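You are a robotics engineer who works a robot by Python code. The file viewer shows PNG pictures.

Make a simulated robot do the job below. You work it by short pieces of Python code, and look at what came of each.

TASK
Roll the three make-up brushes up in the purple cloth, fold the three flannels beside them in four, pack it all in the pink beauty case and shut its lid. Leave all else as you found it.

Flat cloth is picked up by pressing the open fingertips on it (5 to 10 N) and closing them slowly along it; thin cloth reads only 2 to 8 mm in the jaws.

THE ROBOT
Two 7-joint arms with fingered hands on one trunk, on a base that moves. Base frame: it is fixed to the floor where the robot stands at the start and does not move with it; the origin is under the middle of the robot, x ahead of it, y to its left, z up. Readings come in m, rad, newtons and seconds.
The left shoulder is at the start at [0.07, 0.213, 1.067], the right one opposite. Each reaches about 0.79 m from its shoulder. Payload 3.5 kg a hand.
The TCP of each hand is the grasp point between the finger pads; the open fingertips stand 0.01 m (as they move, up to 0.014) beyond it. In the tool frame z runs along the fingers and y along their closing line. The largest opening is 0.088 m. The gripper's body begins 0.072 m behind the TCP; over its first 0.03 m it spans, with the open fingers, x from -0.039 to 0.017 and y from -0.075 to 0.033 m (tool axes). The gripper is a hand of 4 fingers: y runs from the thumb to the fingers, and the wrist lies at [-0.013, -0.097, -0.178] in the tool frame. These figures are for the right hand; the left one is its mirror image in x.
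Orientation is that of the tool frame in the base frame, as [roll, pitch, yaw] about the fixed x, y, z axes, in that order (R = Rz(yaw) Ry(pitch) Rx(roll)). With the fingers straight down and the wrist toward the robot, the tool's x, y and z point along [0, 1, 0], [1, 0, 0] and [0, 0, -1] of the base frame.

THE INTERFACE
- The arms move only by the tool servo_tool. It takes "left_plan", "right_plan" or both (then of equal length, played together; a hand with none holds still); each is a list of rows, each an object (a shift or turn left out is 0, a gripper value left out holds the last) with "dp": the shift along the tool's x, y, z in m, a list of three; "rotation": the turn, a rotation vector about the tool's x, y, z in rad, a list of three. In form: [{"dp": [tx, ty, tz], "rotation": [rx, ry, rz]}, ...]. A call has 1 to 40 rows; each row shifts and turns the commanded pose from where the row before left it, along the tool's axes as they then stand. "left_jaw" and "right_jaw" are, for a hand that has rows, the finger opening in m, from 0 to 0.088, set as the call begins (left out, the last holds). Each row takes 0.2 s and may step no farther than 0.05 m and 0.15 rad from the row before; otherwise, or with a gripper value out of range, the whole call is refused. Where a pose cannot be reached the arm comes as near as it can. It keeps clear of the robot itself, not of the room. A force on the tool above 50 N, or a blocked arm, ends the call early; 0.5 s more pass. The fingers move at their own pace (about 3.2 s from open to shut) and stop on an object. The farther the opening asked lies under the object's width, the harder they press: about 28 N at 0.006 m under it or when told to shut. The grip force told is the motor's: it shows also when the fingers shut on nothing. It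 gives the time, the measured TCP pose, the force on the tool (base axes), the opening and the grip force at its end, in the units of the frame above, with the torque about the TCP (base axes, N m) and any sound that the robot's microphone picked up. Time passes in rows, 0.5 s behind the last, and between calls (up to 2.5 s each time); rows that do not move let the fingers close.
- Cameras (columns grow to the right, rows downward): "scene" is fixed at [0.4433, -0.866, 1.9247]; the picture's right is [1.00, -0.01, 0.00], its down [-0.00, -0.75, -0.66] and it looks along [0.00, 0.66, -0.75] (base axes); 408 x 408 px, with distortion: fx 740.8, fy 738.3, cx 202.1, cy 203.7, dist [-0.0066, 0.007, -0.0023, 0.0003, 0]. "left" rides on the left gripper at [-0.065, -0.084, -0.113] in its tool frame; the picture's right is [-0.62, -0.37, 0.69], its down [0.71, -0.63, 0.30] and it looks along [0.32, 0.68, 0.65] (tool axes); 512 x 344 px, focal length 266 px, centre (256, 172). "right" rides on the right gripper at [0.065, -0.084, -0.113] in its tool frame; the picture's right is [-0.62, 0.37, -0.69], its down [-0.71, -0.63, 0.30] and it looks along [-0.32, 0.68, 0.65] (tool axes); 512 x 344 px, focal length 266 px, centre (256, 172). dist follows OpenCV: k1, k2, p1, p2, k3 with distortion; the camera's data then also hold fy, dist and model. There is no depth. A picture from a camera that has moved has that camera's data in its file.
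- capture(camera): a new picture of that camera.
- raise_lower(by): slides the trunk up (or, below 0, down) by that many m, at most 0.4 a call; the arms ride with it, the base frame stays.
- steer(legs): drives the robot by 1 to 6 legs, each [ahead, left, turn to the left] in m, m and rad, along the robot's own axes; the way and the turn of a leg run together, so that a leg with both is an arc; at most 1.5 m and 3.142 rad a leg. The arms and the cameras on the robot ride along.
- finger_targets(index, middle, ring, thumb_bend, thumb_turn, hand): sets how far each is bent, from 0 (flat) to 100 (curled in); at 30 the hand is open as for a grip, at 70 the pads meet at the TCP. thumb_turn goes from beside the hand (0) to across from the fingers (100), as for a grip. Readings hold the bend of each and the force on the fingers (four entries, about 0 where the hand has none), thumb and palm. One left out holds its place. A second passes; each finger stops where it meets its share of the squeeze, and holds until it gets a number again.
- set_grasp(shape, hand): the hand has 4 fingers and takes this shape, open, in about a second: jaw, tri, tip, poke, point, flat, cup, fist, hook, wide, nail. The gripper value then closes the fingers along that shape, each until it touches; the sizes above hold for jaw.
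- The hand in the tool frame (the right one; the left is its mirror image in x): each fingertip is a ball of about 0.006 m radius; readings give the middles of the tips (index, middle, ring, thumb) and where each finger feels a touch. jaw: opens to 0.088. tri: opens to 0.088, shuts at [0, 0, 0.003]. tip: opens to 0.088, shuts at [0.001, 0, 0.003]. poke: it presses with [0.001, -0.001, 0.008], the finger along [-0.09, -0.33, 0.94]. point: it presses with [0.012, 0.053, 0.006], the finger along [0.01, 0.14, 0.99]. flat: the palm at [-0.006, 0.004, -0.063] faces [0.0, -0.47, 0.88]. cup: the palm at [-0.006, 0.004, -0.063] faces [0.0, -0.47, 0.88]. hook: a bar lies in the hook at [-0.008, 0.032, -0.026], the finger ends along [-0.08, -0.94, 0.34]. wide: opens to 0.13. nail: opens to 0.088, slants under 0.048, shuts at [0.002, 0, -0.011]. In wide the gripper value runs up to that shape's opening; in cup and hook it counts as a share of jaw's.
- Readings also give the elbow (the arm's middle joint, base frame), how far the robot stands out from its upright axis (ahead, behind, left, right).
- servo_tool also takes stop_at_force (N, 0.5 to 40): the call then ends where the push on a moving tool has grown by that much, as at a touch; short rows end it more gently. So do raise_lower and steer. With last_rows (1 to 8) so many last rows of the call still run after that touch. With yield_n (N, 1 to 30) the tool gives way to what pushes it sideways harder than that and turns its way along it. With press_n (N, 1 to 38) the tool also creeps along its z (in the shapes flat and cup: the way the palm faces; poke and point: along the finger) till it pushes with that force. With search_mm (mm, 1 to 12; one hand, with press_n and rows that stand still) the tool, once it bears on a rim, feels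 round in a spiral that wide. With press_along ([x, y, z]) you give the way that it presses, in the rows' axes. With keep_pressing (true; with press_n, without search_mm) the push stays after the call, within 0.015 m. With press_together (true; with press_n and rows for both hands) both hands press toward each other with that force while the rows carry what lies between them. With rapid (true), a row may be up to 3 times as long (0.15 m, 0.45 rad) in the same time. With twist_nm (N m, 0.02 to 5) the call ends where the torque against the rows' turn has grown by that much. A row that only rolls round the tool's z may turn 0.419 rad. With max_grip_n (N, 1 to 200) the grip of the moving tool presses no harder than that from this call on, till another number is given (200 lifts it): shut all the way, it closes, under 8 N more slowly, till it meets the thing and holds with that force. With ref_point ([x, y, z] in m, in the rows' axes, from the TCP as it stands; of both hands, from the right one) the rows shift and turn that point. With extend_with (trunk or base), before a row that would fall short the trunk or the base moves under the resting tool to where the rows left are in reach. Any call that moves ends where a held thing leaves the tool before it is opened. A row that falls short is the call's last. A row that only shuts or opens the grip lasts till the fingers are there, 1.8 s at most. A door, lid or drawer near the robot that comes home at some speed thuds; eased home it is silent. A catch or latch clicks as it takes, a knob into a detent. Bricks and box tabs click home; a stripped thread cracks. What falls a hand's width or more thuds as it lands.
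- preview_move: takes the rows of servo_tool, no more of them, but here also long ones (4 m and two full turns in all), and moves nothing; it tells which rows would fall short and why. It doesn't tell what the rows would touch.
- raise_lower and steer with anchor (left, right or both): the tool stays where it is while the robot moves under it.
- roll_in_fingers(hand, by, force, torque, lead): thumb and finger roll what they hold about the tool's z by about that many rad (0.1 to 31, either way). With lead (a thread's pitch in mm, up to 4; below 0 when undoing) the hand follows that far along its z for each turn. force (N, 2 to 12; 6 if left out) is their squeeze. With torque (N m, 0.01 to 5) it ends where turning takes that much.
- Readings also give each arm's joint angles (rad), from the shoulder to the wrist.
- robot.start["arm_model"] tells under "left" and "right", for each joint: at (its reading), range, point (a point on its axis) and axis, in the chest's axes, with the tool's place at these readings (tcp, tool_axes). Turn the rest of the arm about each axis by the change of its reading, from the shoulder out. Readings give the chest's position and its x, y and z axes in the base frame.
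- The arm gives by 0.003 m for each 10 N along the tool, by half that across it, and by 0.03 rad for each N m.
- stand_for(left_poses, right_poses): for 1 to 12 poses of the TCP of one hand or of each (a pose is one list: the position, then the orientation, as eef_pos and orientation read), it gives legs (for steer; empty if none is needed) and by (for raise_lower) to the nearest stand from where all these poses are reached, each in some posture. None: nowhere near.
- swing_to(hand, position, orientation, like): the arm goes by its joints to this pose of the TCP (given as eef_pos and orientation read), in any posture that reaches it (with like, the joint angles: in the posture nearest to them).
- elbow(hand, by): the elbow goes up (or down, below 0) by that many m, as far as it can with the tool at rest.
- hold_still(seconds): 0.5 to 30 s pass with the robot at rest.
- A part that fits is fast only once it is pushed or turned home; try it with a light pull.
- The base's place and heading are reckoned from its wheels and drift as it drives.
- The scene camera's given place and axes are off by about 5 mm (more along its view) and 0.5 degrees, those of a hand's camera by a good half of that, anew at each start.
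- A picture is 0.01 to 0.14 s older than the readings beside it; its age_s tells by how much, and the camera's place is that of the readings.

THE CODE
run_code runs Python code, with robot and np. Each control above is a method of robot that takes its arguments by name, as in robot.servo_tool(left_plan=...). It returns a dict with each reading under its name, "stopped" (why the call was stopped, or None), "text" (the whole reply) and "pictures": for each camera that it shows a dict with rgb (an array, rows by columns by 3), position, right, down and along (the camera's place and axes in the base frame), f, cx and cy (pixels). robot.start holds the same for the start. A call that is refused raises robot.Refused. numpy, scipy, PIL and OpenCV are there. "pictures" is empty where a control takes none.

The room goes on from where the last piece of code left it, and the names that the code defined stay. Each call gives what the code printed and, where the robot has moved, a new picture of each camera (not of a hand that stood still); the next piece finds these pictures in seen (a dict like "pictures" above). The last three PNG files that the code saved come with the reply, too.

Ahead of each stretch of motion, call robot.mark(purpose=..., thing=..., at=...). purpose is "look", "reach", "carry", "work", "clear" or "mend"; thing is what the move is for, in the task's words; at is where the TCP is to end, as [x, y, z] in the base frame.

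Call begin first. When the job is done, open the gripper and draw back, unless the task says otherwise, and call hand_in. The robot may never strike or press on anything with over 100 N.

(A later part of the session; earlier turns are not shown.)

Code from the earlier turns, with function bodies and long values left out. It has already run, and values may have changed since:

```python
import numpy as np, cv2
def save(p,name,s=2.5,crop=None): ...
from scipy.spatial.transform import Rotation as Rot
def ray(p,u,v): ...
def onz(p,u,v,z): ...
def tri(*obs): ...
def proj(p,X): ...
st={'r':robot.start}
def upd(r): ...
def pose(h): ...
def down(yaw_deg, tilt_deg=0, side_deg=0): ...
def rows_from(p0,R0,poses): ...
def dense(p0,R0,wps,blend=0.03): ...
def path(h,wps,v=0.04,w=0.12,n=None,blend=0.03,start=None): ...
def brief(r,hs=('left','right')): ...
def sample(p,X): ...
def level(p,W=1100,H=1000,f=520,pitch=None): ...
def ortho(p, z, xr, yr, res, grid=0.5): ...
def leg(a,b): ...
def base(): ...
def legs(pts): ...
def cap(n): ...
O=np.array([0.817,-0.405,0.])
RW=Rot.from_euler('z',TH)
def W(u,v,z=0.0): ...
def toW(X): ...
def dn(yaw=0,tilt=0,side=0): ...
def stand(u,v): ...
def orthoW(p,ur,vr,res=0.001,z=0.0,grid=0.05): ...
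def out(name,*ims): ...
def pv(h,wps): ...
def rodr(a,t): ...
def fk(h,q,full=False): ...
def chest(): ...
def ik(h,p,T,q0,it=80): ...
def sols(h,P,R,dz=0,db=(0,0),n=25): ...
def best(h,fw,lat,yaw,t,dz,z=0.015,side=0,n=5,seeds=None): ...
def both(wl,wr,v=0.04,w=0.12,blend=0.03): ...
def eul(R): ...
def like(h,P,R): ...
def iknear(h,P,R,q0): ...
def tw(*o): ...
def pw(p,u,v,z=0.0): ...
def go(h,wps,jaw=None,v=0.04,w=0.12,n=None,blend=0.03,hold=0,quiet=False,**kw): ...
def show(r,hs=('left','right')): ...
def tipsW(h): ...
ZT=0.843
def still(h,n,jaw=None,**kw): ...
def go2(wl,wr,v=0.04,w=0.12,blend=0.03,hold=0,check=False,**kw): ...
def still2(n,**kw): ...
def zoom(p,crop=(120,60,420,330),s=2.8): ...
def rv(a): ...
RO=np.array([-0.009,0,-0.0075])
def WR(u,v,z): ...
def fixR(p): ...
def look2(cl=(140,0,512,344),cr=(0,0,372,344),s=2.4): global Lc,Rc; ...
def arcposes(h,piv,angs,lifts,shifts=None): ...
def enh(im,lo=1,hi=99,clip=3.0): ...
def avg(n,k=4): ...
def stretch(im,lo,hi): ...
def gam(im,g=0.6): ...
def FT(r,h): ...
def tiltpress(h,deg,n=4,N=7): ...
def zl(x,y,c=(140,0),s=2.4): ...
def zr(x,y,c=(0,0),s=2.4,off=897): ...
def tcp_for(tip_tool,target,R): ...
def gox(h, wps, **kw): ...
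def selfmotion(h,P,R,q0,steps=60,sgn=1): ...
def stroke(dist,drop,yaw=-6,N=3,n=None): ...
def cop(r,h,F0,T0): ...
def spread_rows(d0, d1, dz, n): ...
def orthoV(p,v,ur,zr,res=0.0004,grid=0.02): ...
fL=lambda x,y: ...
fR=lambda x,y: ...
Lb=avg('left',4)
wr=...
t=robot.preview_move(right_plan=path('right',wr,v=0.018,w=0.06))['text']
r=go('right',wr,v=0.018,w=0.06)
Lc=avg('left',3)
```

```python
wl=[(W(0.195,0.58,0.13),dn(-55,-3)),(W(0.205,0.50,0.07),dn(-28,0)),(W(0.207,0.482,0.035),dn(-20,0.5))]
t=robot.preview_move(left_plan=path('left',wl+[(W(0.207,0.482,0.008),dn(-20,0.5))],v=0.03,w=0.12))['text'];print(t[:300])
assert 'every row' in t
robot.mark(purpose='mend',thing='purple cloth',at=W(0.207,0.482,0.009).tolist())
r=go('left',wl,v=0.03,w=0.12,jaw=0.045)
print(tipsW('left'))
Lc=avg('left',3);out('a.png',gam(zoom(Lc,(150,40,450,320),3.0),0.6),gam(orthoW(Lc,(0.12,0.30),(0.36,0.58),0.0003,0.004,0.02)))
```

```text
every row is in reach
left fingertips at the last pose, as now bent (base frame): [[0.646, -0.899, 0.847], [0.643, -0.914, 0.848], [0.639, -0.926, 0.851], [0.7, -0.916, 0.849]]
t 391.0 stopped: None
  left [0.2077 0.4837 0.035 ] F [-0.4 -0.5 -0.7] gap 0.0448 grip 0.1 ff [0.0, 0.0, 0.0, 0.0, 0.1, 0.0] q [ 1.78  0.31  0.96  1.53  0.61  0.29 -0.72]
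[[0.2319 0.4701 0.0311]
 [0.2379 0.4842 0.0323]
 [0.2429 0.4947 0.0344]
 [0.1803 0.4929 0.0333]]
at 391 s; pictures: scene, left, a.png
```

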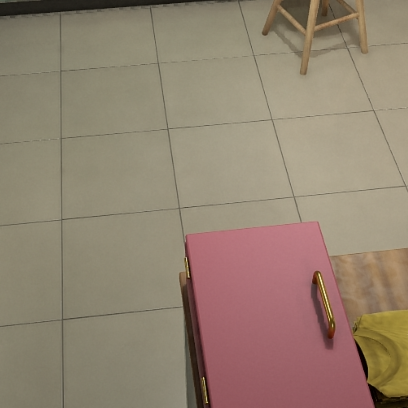

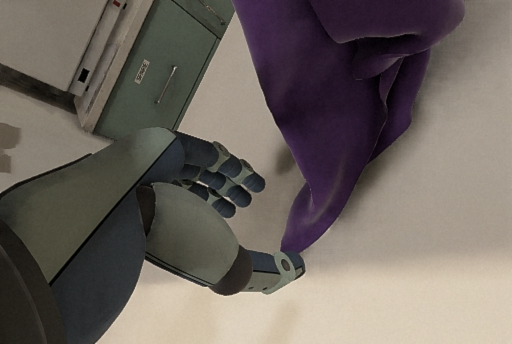

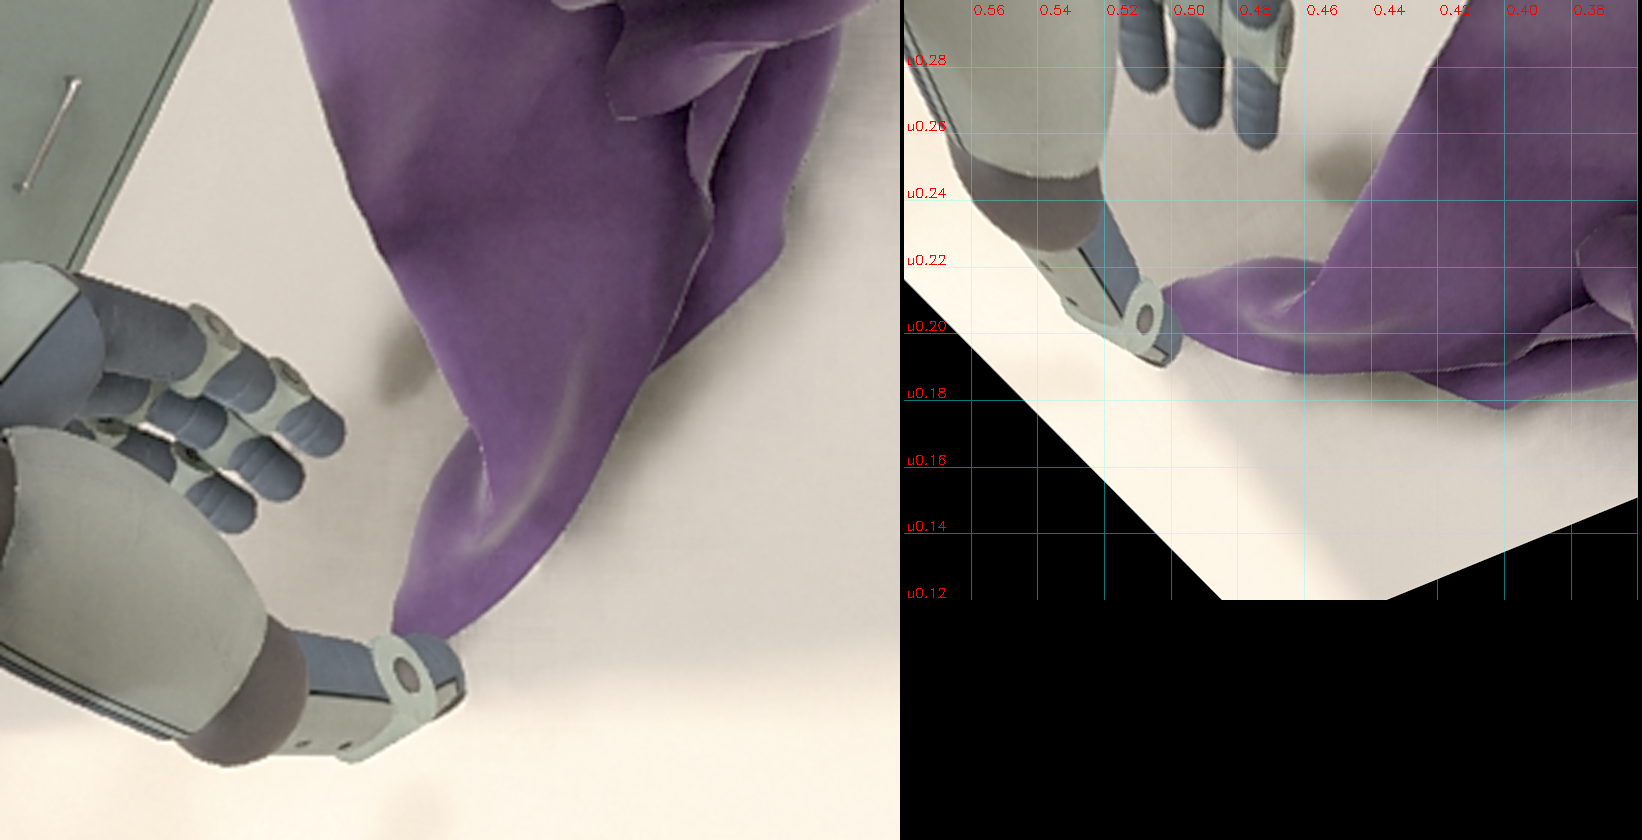

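```python
def share(r,h,F0,T0):
    F,a,b=cop(r,h,F0,T0);y=RW.inv().apply(pose(h)[1].apply([0,1,0]));y=y[:2]/np.linalg.norm(y[:2])
    return 0.5+(a*y[0]+b*y[1])/(r[h+'_finger_gap']+0.012),F
def touch(h,wps,N=6):
    F0,T0=FT(st['r'],h)
    r=go(h,wps,v=0.005,stop_at_force=2.5,blend=0.005,quiet=True)
    r=upd(robot.servo_tool(**{h+'_plan':[{'dp':[0,0,0]}]*3},press_n=N))
    for k in range(3):
        s,F=share(r,h,F0,T0);print(h,'finger share %.2f'%s,F,'z',(tipsW(h)[:,2]-(RO[2] if h=='right' else 0)).round(4))
        if 0.17<s<0.83 or k==2: break
        r=upd(robot.servo_tool(**{h+'_plan':[{'rotation':[-np.radians(1.3 if s>0.5 else -1.3),0,0]},{'dp':[0,0,0]}]},press_n=N))
    return r
def gather(h,N=6,to=0.016,grip=15):
    n=int(np.ceil((st['r'][h+'_finger_gap']-to)/0.0275/0.2))
    return still(h,max(n,1),jaw=to,press_n=N,max_grip_n=grip)
r=touch('left',[(W(0.206,0.476,0.022),dn(-18,1.5)),(W(0.206,0.475,0.005),dn(-18,1.5))])
r=gather('left')
Lc=avg('left',3);out('a.png',gam(zoom(Lc,(190,140,370,300),5.0),0.6))
```

```text
left finger share -0.02 [-0.7  0.4  7.1] z [0.0055 0.0069 0.009  0.0056]
left finger share 0.41 [-0.6  0.3  5.7] z [0.0045 0.0059 0.0081 0.0047]
t 395.9 stopped: stopped in row 3 (left hand): the held thing left the tool; the commanded pose is now the measured one
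  left [0.2081 0.4741 0.0073] F [-0.5 -0.4 -0.5] gap 0.0178 grip 14.6 ff [0.0, 0.1, 0.1, 0.1, 0.0, 0.0] q [ 1.71  0.26  0.94  1.48  0.58  0.34 -0.69]
at 396 s; pictures: scene, left, a.png
```

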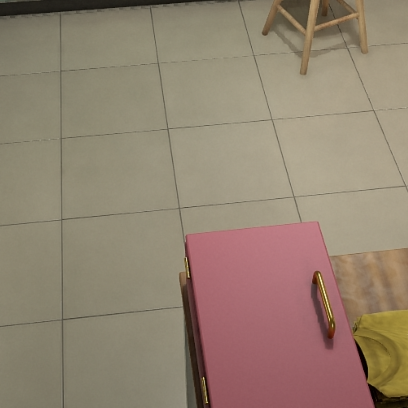

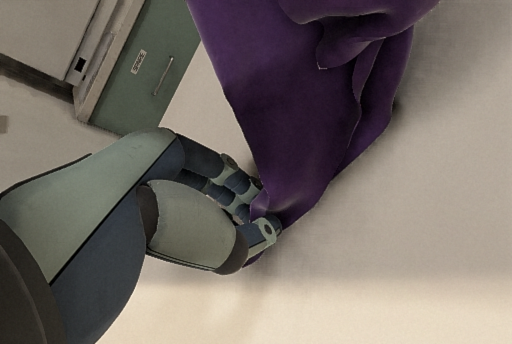

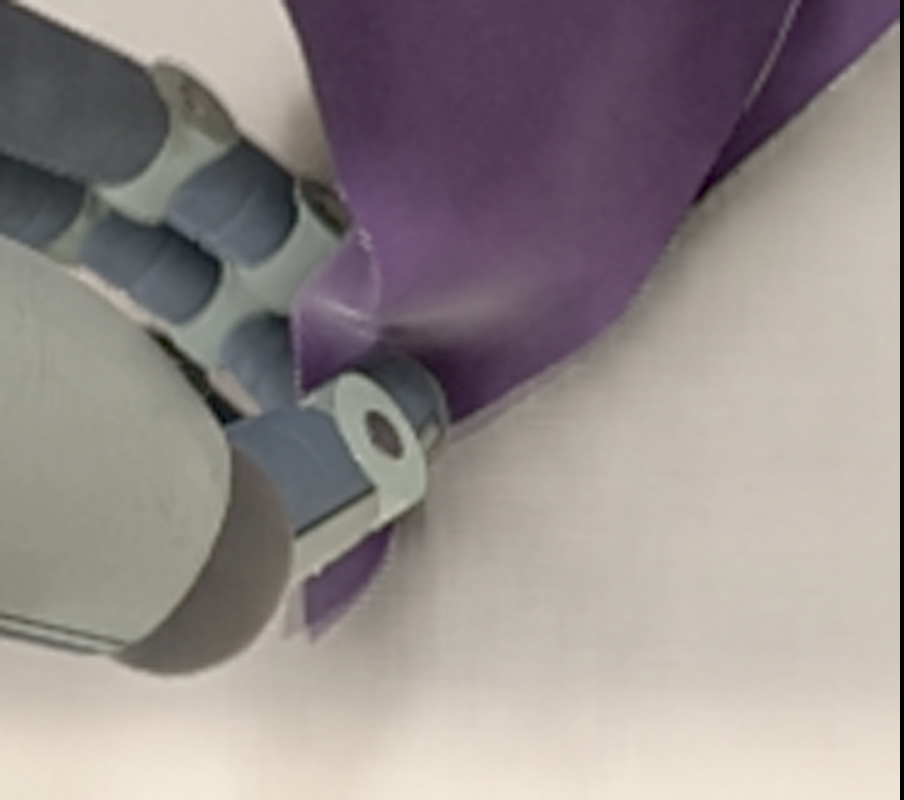

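```python
r=still('left',3,jaw=0.0,max_grip_n=15)
r=gox('left',[(W(0.206,0.478,0.05),dn(-18,4)),(W(0.21,0.50,0.09),dn(-18,10))],v=0.015)
print(st['r']['left_fingertips'])
Lc=avg('left',2);out('a.png',gam(zoom(Lc,(150,80,400,300),4.0),0.6))
```

```text
t 398.0 stopped: None
  left [0.2078 0.4742 0.0081] F [-0.7 -0.1  0.5] gap 0.0054 grip 15.0 ff [0.9, 0.0, 0.0, 0.0, 0.1, 0.0] q [ 1.71  0.26  0.94  1.48  0.58  0.34 -0.69]
t 400.2 stopped: None
  left [0.2094 0.5    0.0895] F [-0.1 -0.3 -1. ] gap 0.0032 grip 15.4 ff [0.0, 0.0, 0.0, 0.1, 0.0, 0.0] q [ 1.9   0.43  0.94  1.75  0.56  0.46 -0.68]
[[-0.0053, 0.0057, 0.0032], [0.0085, 0.0033, 0.0008], [0.0234, 0.0007, 0.0006], [0.0004, -0.0039, 0.0014]]
at 400 s; pictures: scene, left, a.png
```

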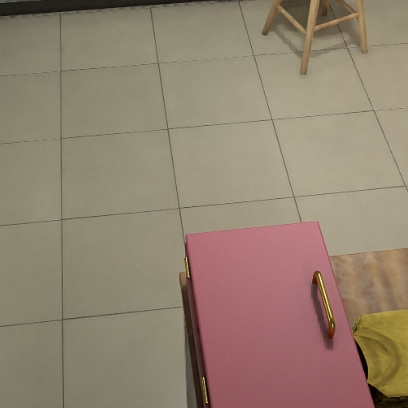

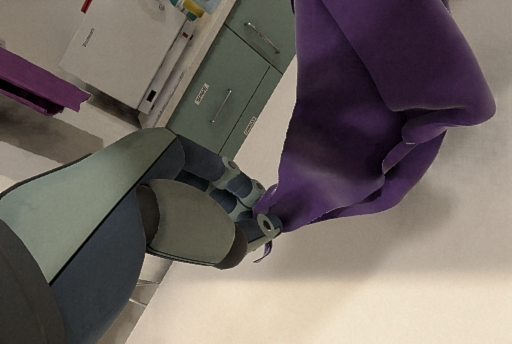

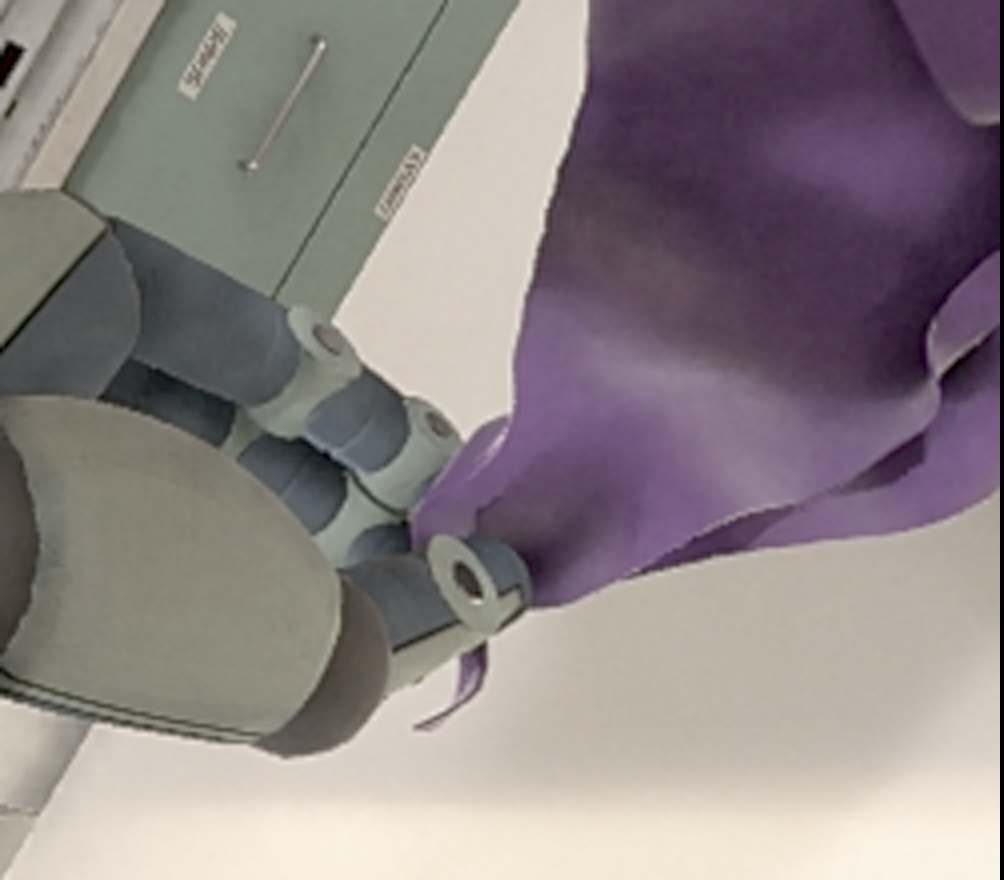

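```python
wl=[(W(0.22,0.52,0.22),dn(-20,32)),(W(0.23,0.49,0.33),dn(-25,50)),(W(0.24,0.47,0.385),dn(-28,58))]
wr=[(WR(0.19,0.34,0.21),dn(25,36)),(WR(0.15,0.26,0.17),dn(50,28)),(WR(0.14,0.23,0.13),dn(70,25))]
pl=both(wl,wr,v=0.022,w=0.1)
t=robot.preview_move(**pl)['text'];print(t[:400])
assert 'every row' in t
robot.mark(purpose='mend',thing='purple cloth',at=wl[-1][0].tolist())
r=upd(robot.servo_tool(**pl,right_jaw=0.045));show(r)
r=upd(robot.hold_still(seconds=0.8))
Rc=avg('right',1);Rc=avg('right',2);out('a.png',gam(level(Rc,1100,1100,560),0.6))
```

```text
every row is in reach
left fingertips at the last pose, as now bent (base frame): [[0.634, -0.896, 1.232], [0.632, -0.91, 1.23], [0.629, -0.924, 1.229], [0.639, -0.903, 1.224]]
right fingertips at the last pose, as now bent (base frame): [[0.717, -0.655, 0.964], [0.705, -0.655, 0.966], [0.693, -0.644, 0.967], [0.713, -0.645, 0.963]]
t 404.7 stopped: None
  left [0.2405 0.4715 0.3844] F [-0.1  0.3 -1.4] gap 0.0032 grip 15.2 ff [0.0, 0.1, 0.0, 0.0, 0.0, 0.0] q [ 2.13  0.71  1.04  1.94 -0.13  0.66 -1.21]
  right [0.1316 0.2294 0.1221] F [0.2 0.8 0.7] gap 0.0446 grip 0.0 ff [0.1, 0.1, 0.0, 0.0, 0.0, 0.1] q [ 2.12  0.95  0.4   1.71 -0.29 -0.59 -1.64]
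at 406 s; pictures: scene, right, left, a.png
```

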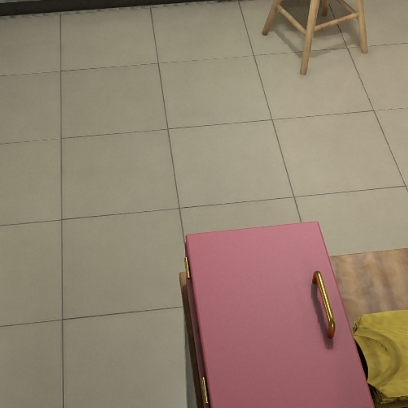

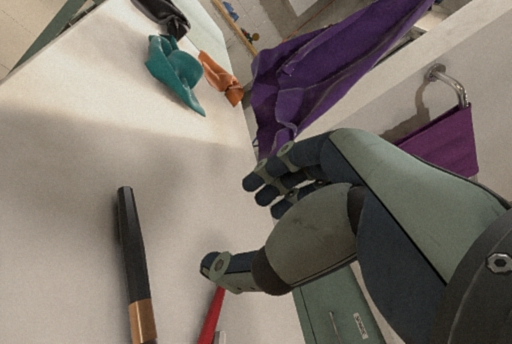

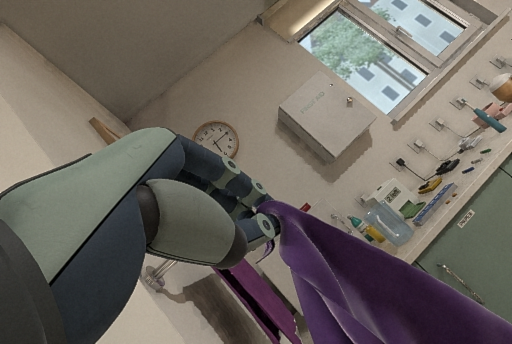

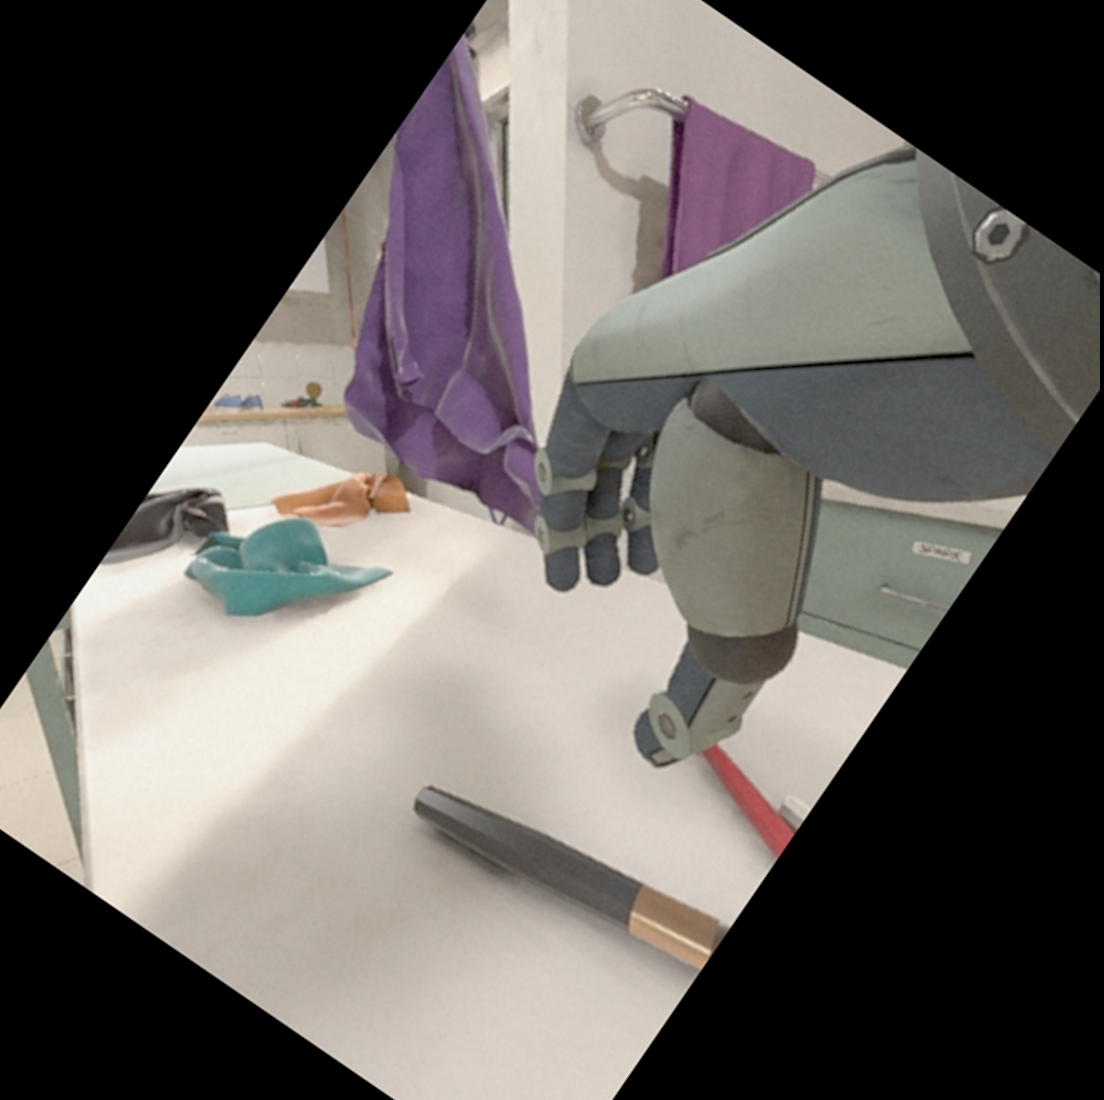

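```python
def facing(p,c,sr=(-0.15,0.15),zr=(0,0.42),res=0.0005,grid=0.05,g=0.55):
    # picture on the upright plane through W point c=(u,v) that faces the camera; s runs to the picture's right
    cam=toW(p['position']);n=np.array([c[0]-cam[0],c[1]-cam[1]]);n/=np.linalg.norm(n);rt=np.array([n[1],-n[0]])
    ss=np.arange(sr[0],sr[1],res);zs=np.arange(zr[1],zr[0],-res);S,Z=np.meshgrid(ss,zs)
    X=O+RW.apply(np.c_[c[0]+S.ravel()*rt[0],c[1]+S.ravel()*rt[1],np.zeros(S.size)]);X[:,2]=ZT+Z.ravel()
    im=gam(sample(p,X.reshape(S.shape+(3,))),g).copy();ov=im.copy()
    for q in np.arange(np.ceil(sr[0]/grid)*grid,sr[1],grid):
        k=int(round((q-sr[0])/res));cv2.line(ov,(k,0),(k,im.shape[0]),(0,255,255),1);cv2.putText(im,'%.2f'%q,(k+2,14),0,0.45,(255,0,0),1)
    for q in np.arange(np.ceil(zr[0]/grid)*grid,zr[1],grid):
        k=int(round((zr[1]-q)/res));cv2.line(ov,(0,k),(im.shape[1],k),(0,255,255),1);cv2.putText(im,'z%.2f'%q,(2,k-3),0,0.45,(255,0,0),1)
    print('right of picture =',rt.round(2),'view',n.round(2))
    return cv2.addWeighted(im,0.8,ov,0.2,0)
Rc=avg('right',10);Lc=avg('left',6)
out('a.png',facing(Rc,(0.245,0.465),res=0.0004),facing(Lc,(0.245,0.465),res=0.0004))
```

```text
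right of picture = [ 0.85 -0.53] view [0.53 0.85]
right of picture = [-0.1 -1. ] view [ 1.  -0.1]
at 406 s; pictures: a.png
```

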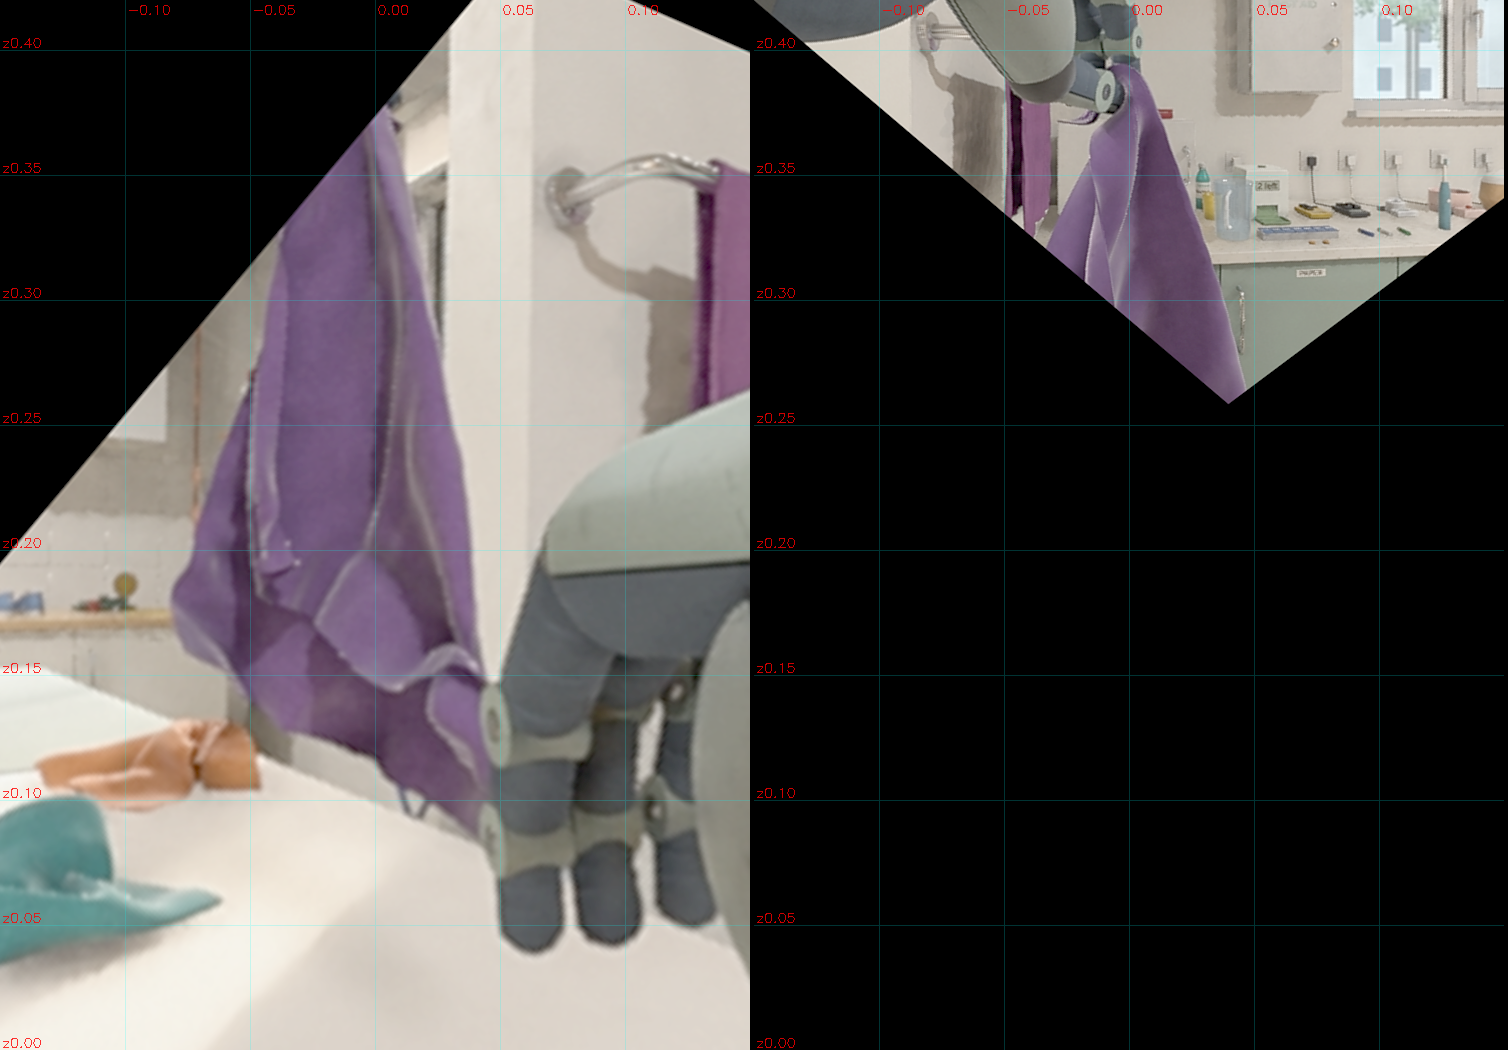

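```python
def mg(h,P,R,**k):
    s=sols(h,P,R,n=12,**k);return (round(float(s[0][0]),2),s[0][1].round(2)) if s else None
for y in (0,15,30,45):
    print('L',y,mg('left',W(0.26,0.53,0.385),dn(y,58)))
for az in (35,50,65):
    for sd in (60,80):
        R=dn(az-90,0,sd);z=RW.inv().apply(R.apply([0,0,1]))
        print('R',az,sd,z.round(2),mg('right',WR(0.215,0.49,0.19),R),mg('right',WR(*(np.array([0.215,0.49,0.19])-0.09*z)),R))
```

```text
L 0 (0.71, array([ 2.18,  0.53,  1.16,  1.9 ,  0.7 ,  1.12, -0.55]))
L 15 (0.43, array([ 1.62,  0.51,  1.72,  1.84,  0.16,  1.58, -1.57]))
L 30 (0.16, array([ 1.6 ,  0.32,  1.81,  1.65,  0.42,  1.85, -1.42]))
L 45 None
R 35 60 [ 0.71  0.5  -0.5 ] (0.36, array([ 1.16,  0.2 ,  1.7 ,  1.74, -0.18,  1.65, -0.61])) (0.03, array([ 2.27, -0.22,  0.99,  2.03,  1.44,  0.53,  2.07]))
R 35 80 [ 0.81  0.56 -0.17] (0.4, array([1.45, 0.18, 1.35, 1.73, 0.46, 1.6 , 0.58])) (0.18, array([ 1.65,  0.29,  1.  ,  2.14, -0.23,  1.82,  0.22]))
R 50 60 [ 0.56  0.66 -0.5 ] (0.62, array([ 0.91,  0.26,  1.95,  1.83, -0.38,  1.35, -1.15])) (0.45, array([2.32, 0.05, 0.85, 2.15, 0.97, 0.8 , 1.57]))
R 50 80 [ 0.63  0.75 -0.17] (0.71, array([ 1.47,  0.31,  1.07,  1.8 , -0.69,  1.24, -0.35])) (0.43, array([1.99, 0.27, 0.73, 2.19, 0.27, 1.44, 0.97]))
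R 65 60 [ 0.37  0.78 -0.5 ] (0.78, array([1.46, 0.47, 1.54, 1.83, 0.48, 0.9 , 0.03])) (0.53, array([1.28, 0.69, 1.98, 2.09, 0.85, 0.9 , 0.06]))
R 65 80 [ 0.42  0.89 -0.17] (0.8, array([ 1.54,  0.44,  1.03,  1.81, -0.49,  0.87, -0.17])) (0.54, array([ 1.85,  0.55,  0.59,  2.07, -0.81,  0.86, -0.17]))
at 406 s; pictures: none, as the robot has not moved
```

```python
Rh0=Rc;Ph0=pose('left')
Rg=dn(-40,0,70);zg=RW.inv().apply(Rg.apply([0,0,1]))
wl=[(W(0.26,0.53,0.385),dn(12,58))]
wr=[(WR(*(np.array([0.215,0.49,0.19])-0.12*zg)),Rg)]
pl=both(wl,wr,v=0.02,w=0.12)
t=robot.preview_move(**pl)['text'];print(t[:400])
assert 'every row' in t
robot.mark(purpose='mend',thing='purple cloth',at=wr[-1][0].tolist())
r=upd(robot.servo_tool(**pl));show(r)
Rc=avg('right',1);Rc=avg('right',1);Rc=avg('right',5);out('a.png',gam(zoom(Rc,(0,0,512,344),2.2),0.6),facing(Rc,(0.26,0.53),res=0.0005))
```

```text
every row is in reach
left fingertips at the last pose, as now bent (base frame): [[0.618, -0.96, 1.233], [0.625, -0.973, 1.231], [0.633, -0.985, 1.23], [0.627, -0.963, 1.225]]
right fingertips at the last pose, as now bent (base frame): [[0.709, -0.811, 1.07], [0.712, -0.807, 1.057], [0.716, -0.802, 1.045], [0.759, -0.84, 1.066]]
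t 413.0 stopped: None
  left [0.2597 0.5292 0.386 ] F [-0.5  0.2 -0.9] gap 0.0032 grip 15.0 ff [0.1, 0.0, 0.0, 0.0, 0.1, 0.1] q [ 1.61  0.42  1.98  1.77  1.23  1.54 -0.74]
  right [0.1334 0.4037 0.2231] F [-0.1  0.4  1.2] gap 0.0446 grip 0.1 ff [0.0, 0.1, 0.0, 0.0, 0.0, 0.0] q [ 1.17  0.73  1.67  2.33 -0.17  1.4  -0.52]
right of picture = [ 0.51 -0.86] view [0.86 0.51]
at 414 s; pictures: scene, right, left, a.png
```

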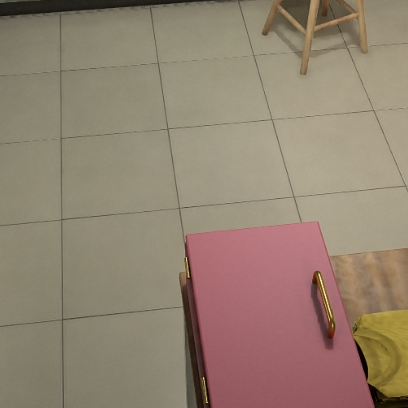

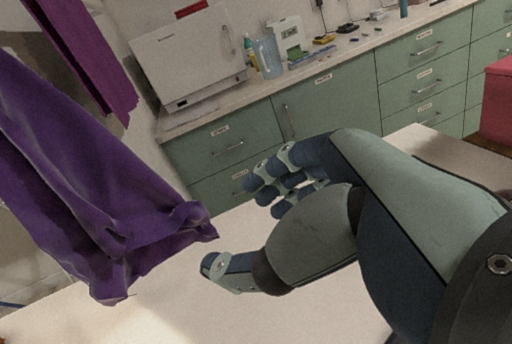

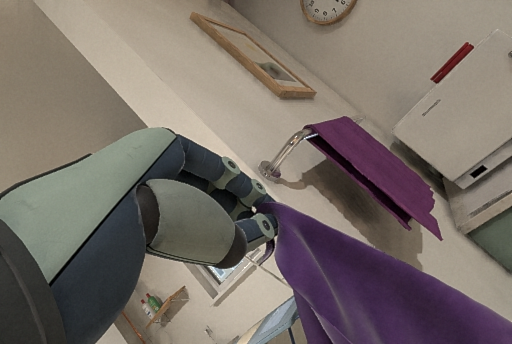

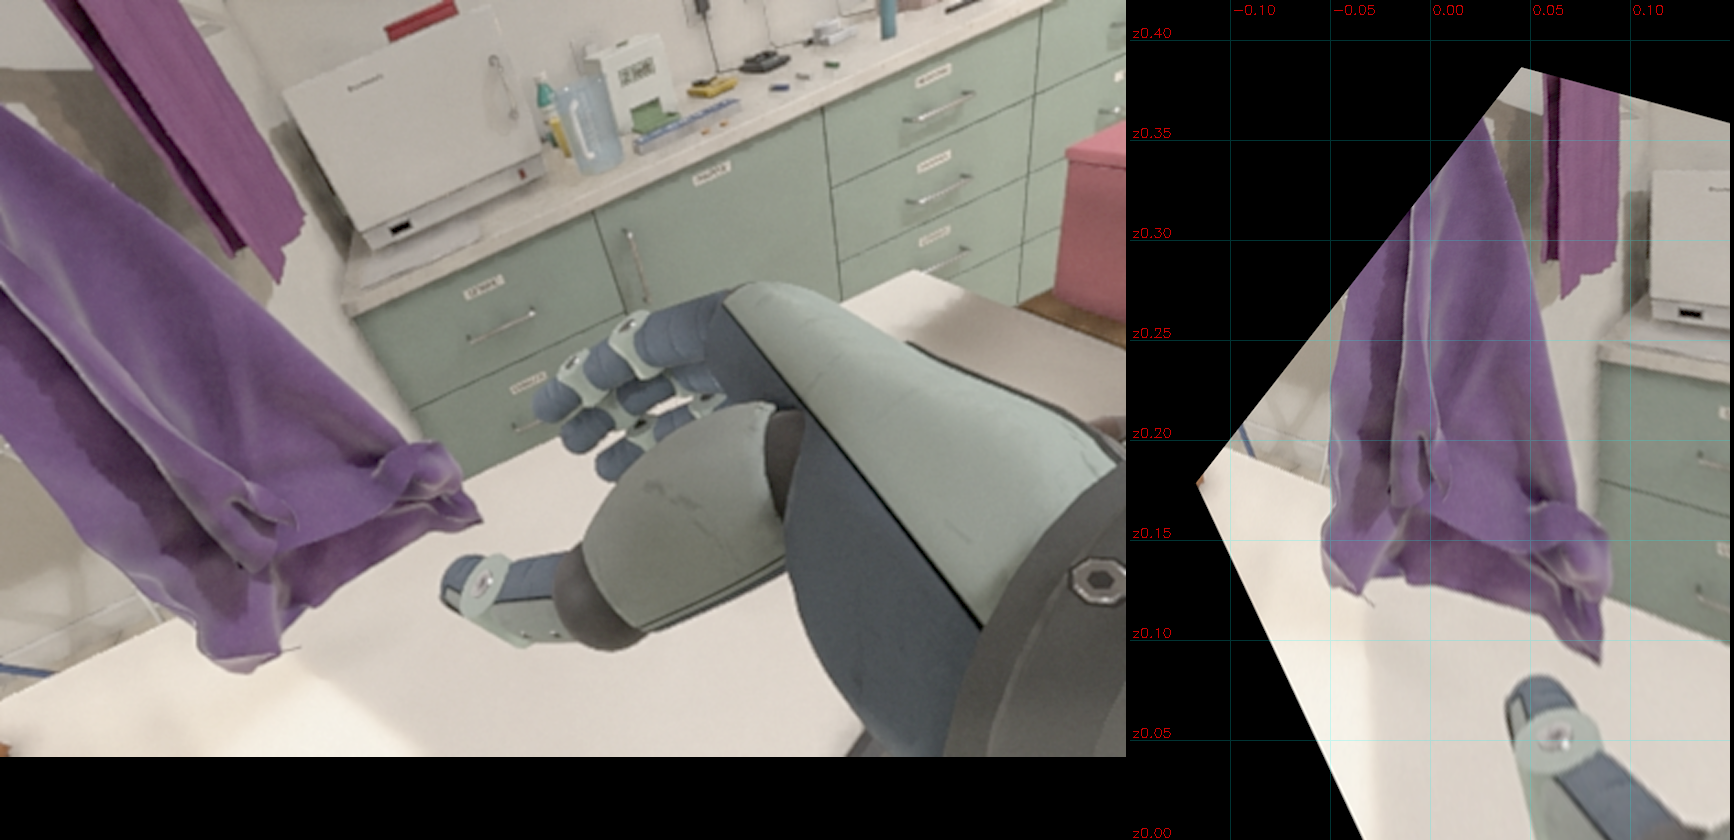

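```python
def fpt(p,c,s,z):
    cam=toW(p['position']);n=np.array([c[0]-cam[0],c[1]-cam[1]]);n/=np.linalg.norm(n);rt=np.array([n[1],-n[0]])
    return cam,np.r_[np.array(c)+s*rt,z]
def meet(a0,a1,b0,b1):
    da,db=a1-a0,b1-b0;t=np.linalg.lstsq(np.c_[da,-db],b0-a0,rcond=None)[0];A,B=a0+t[0]*da,b0+t[1]*db
    return ((A+B)/2).round(4),round(float(np.linalg.norm(A-B)),4)
g0=toW(Ph0[0]);g1=toW(pose('left')[0]);Rz=Rot.from_euler('z',40,degrees=True);mv=lambda X:g1+Rz.apply(X-g0)
for (s0,z0),(s1,z1) in [((-0.045,0.183),(-0.013,0.167)),((-0.048,0.25),(-0.012,0.25)),((-0.033,0.197),(0.006,0.175)),((-0.035,0.128),(-0.033,0.122)),((-0.078,0.175),(-0.052,0.15)),((0.03,0.16),(0.06,0.165))]:
    a=fpt(Rh0,(0.245,0.465),s0,z0);b=fpt(Rc,(0.26,0.53),s1,z1)
    print(meet(mv(a[0]),mv(a[1]),*b))
Rc=avg('right',10);out('a.png',gam(zoom(Rc,(40,170,190,315),7),0.5),gam(zoom(Rh0,(235,20,345,160),7),0.5))
```

```text
(array([0.2235, 0.5221, 0.1863]), 0.004)
(array([0.2215, 0.5207, 0.2563]), 0.0101)
(array([0.2361, 0.5094, 0.1962]), 0.0056)
(array([0.2295, 0.5487, 0.1289]), 0.0096)
(array([0.1875, 0.536 , 0.1814]), 0.0141)
(array([0.2984, 0.4807, 0.1636]), 0.0063)
at 414 s; pictures: a.png
```

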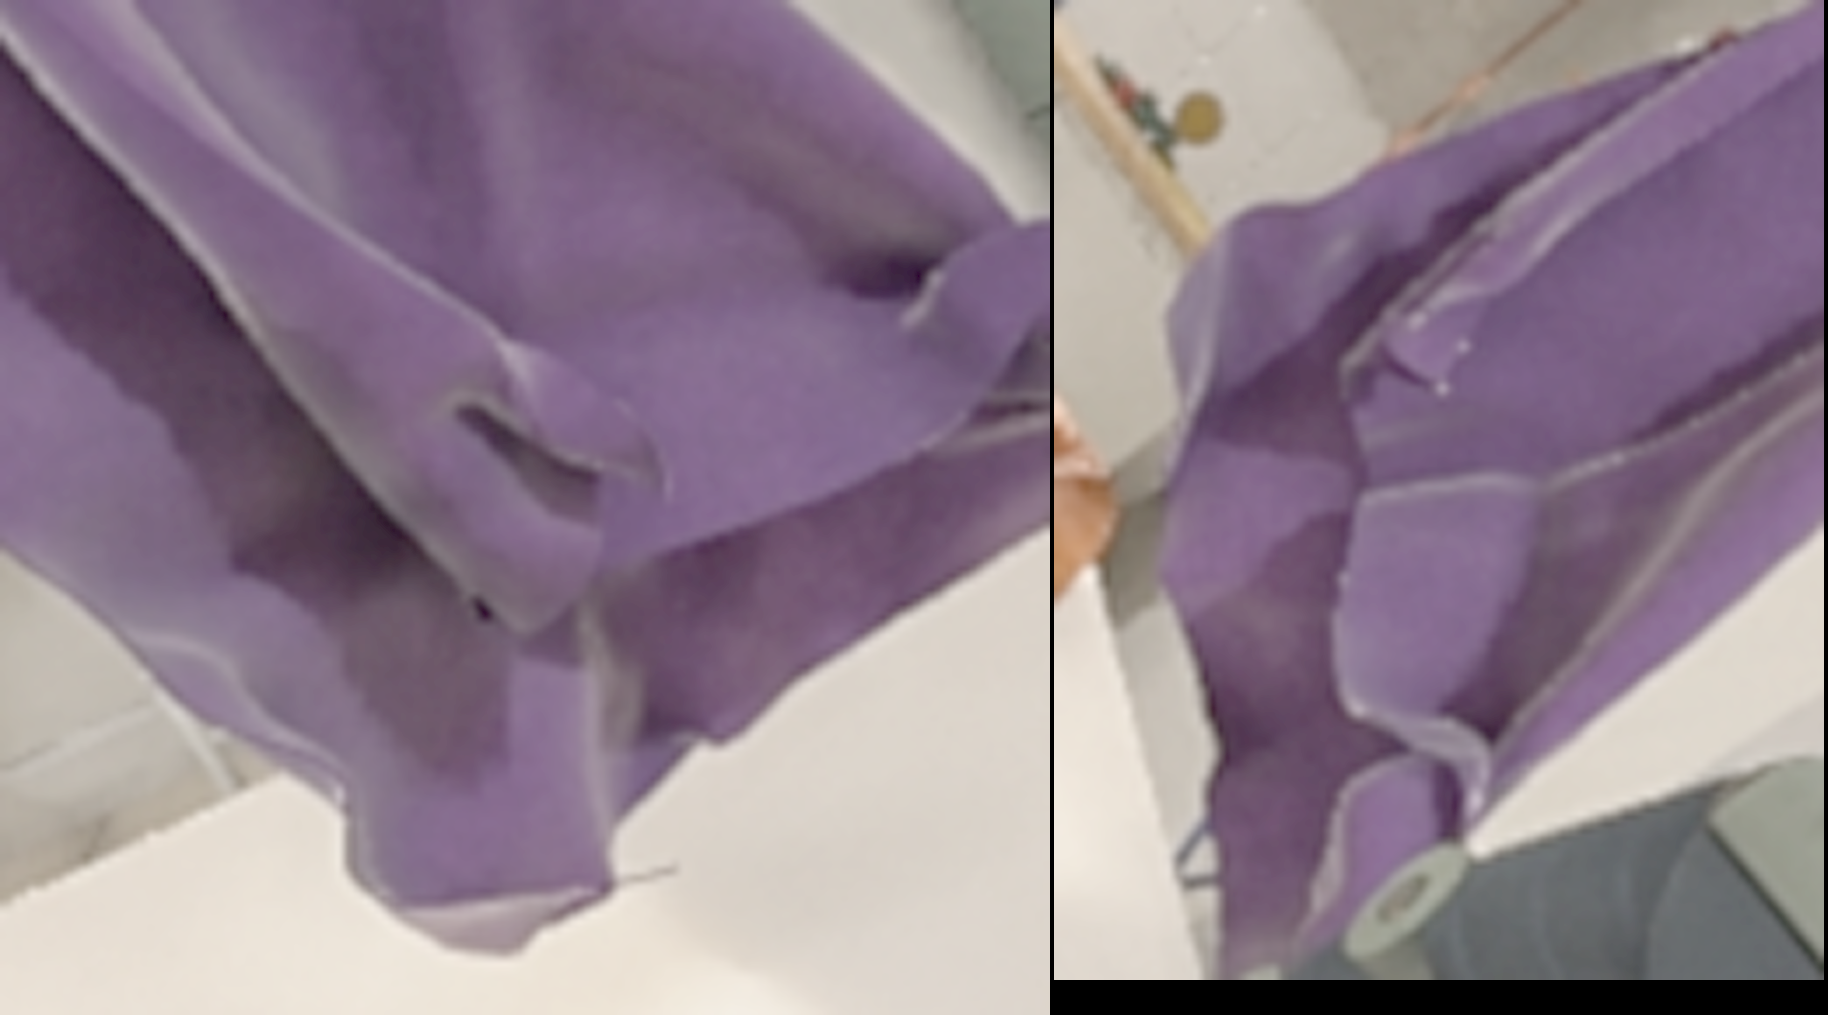

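```python
Rh1=Rc
Rg=dn(-45,0,70);zg=RW.inv().apply(Rg.apply([0,0,1]));G=np.array([0.232,0.524,0.206])
wr=[(WR(*(G-0.045*zg)),Rg)]
t=robot.preview_move(right_plan=path('right',wr+[(WR(*G),Rg)],v=0.02))['text'];print(t[:200])
assert 'every row' in t
r=go('right',wr,v=0.018,jaw=0.034)
Rc=avg('right',6)
def mark(p,pts,im=None):
    im=np.array(p['rgb']).copy() if im is None else im
    return [np.round(proj(p,W(*q)),1) for q in pts]
print(mark(Rc,[G,(0.2235,0.522,0.186),(0.2215,0.5207,0.256)]))
out('a.png',gam(zoom(Rc,(60,100,340,344),4),0.55))
```

```text
every row is in reach
right fingertips at the last pose, as now bent (base frame): [[0.635, -0.938, 1.047], [0.639, -0.935, 1.033], [0.643, -0.93, 1.021], [0.682, -0.972, 1.042]]
t 415.6 stopped: None
  right [0.1936 0.4942 0.2148] F [0.1 1.2 1. ] gap 0.0329 grip 0.1 ff [0.0, 0.0, 0.1, 0.1, 0.0, 0.1] q [ 1.28  0.34  1.58  1.91 -0.18  1.47 -0.44]
[array([200.9, 235.3]), array([218.6, 260. ]), array([168.5, 185.1])]
at 416 s; pictures: scene, right, a.png
```

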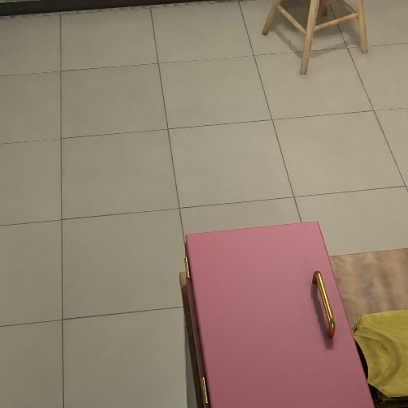

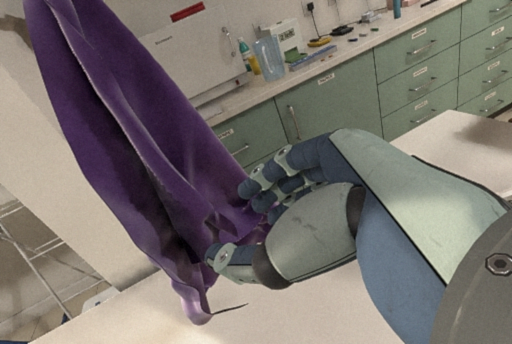

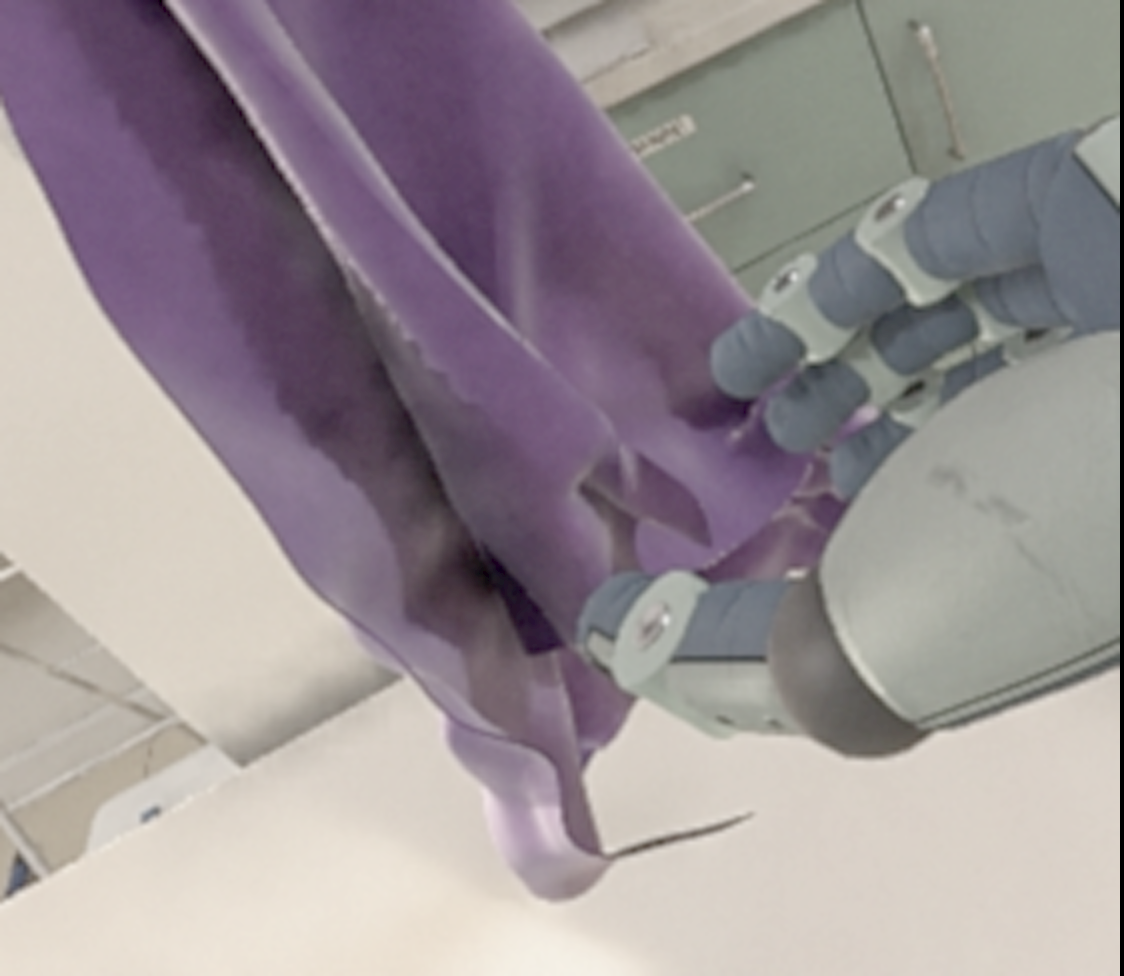

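```python
print(tw((Rc,205,221.2),(Rh1,105.7,227.9)),tw((Rc,237,236.2),(Rh1,135,240)),tw((Rc,214,207),(Rh1,112,218.5)),tw((Rc,211,314),(Rh1,127,297)),tw((Rc,248,304),(Rh1,136.6,294.4)))
print(tipsW('right')-RO)
```

```text
(array([0.2267, 0.5156, 0.2189]), [0.0003, 0.0003]) (array([0.2241, 0.5027, 0.1965]), [0.0003, 0.0003]) (array([0.2271, 0.5061, 0.2245]), [0.0, 0.0]) (array([0.2297, 0.5521, 0.1335]), [0.0006, 0.0006]) (array([0.1956, 0.5173, 0.1655]), [0.0004, 0.0004])
[[0.2209 0.4814 0.2261]
 [0.2191 0.4772 0.2124]
 [0.2141 0.4729 0.2002]
 [0.188  0.5132 0.2206]]
at 416 s; pictures: none, as the robot has not moved
```

```python
G=np.array([0.232,0.521,0.208])
r=go('right',[(WR(*G),Rg)],v=0.012)
Rc=avg('right',2);a=gam(zoom(Rc,(130,130,330,330),4),0.55)
r=still('right',6,jaw=0.0,max_grip_n=15)
print(st['r']['right_fingertips'])
Rc=avg('right',2);out('a.png',a,gam(zoom(Rc,(130,130,330,330),4),0.55))
```

```text
t 417.3 stopped: None
  right [0.2228 0.5217 0.2002] F [-0.4  1.1  1.1] gap 0.0329 grip 0.1 ff [0.0, 0.0, 0.0, 0.1, 0.0, 0.0] q [ 1.26  0.23  1.58  1.72 -0.18  1.38 -0.43]
t 420.5 stopped: None
  right [0.2229 0.5215 0.2002] F [0.1 0.9 1.1] gap 0.0 grip 14.5 ff [0.0, 0.1, 0.1, 0.0, 0.0, 0.0] q [ 1.26  0.23  1.58  1.72 -0.18  1.38 -0.43]
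[[0.0052, 0.0025, 0.0033], [-0.01, 0.0031, 0.004], [-0.0227, -0.0013, -0.0005], [-0.0009, -0.0027, 0.0028]]
at 421 s; pictures: scene, right, a.png
```

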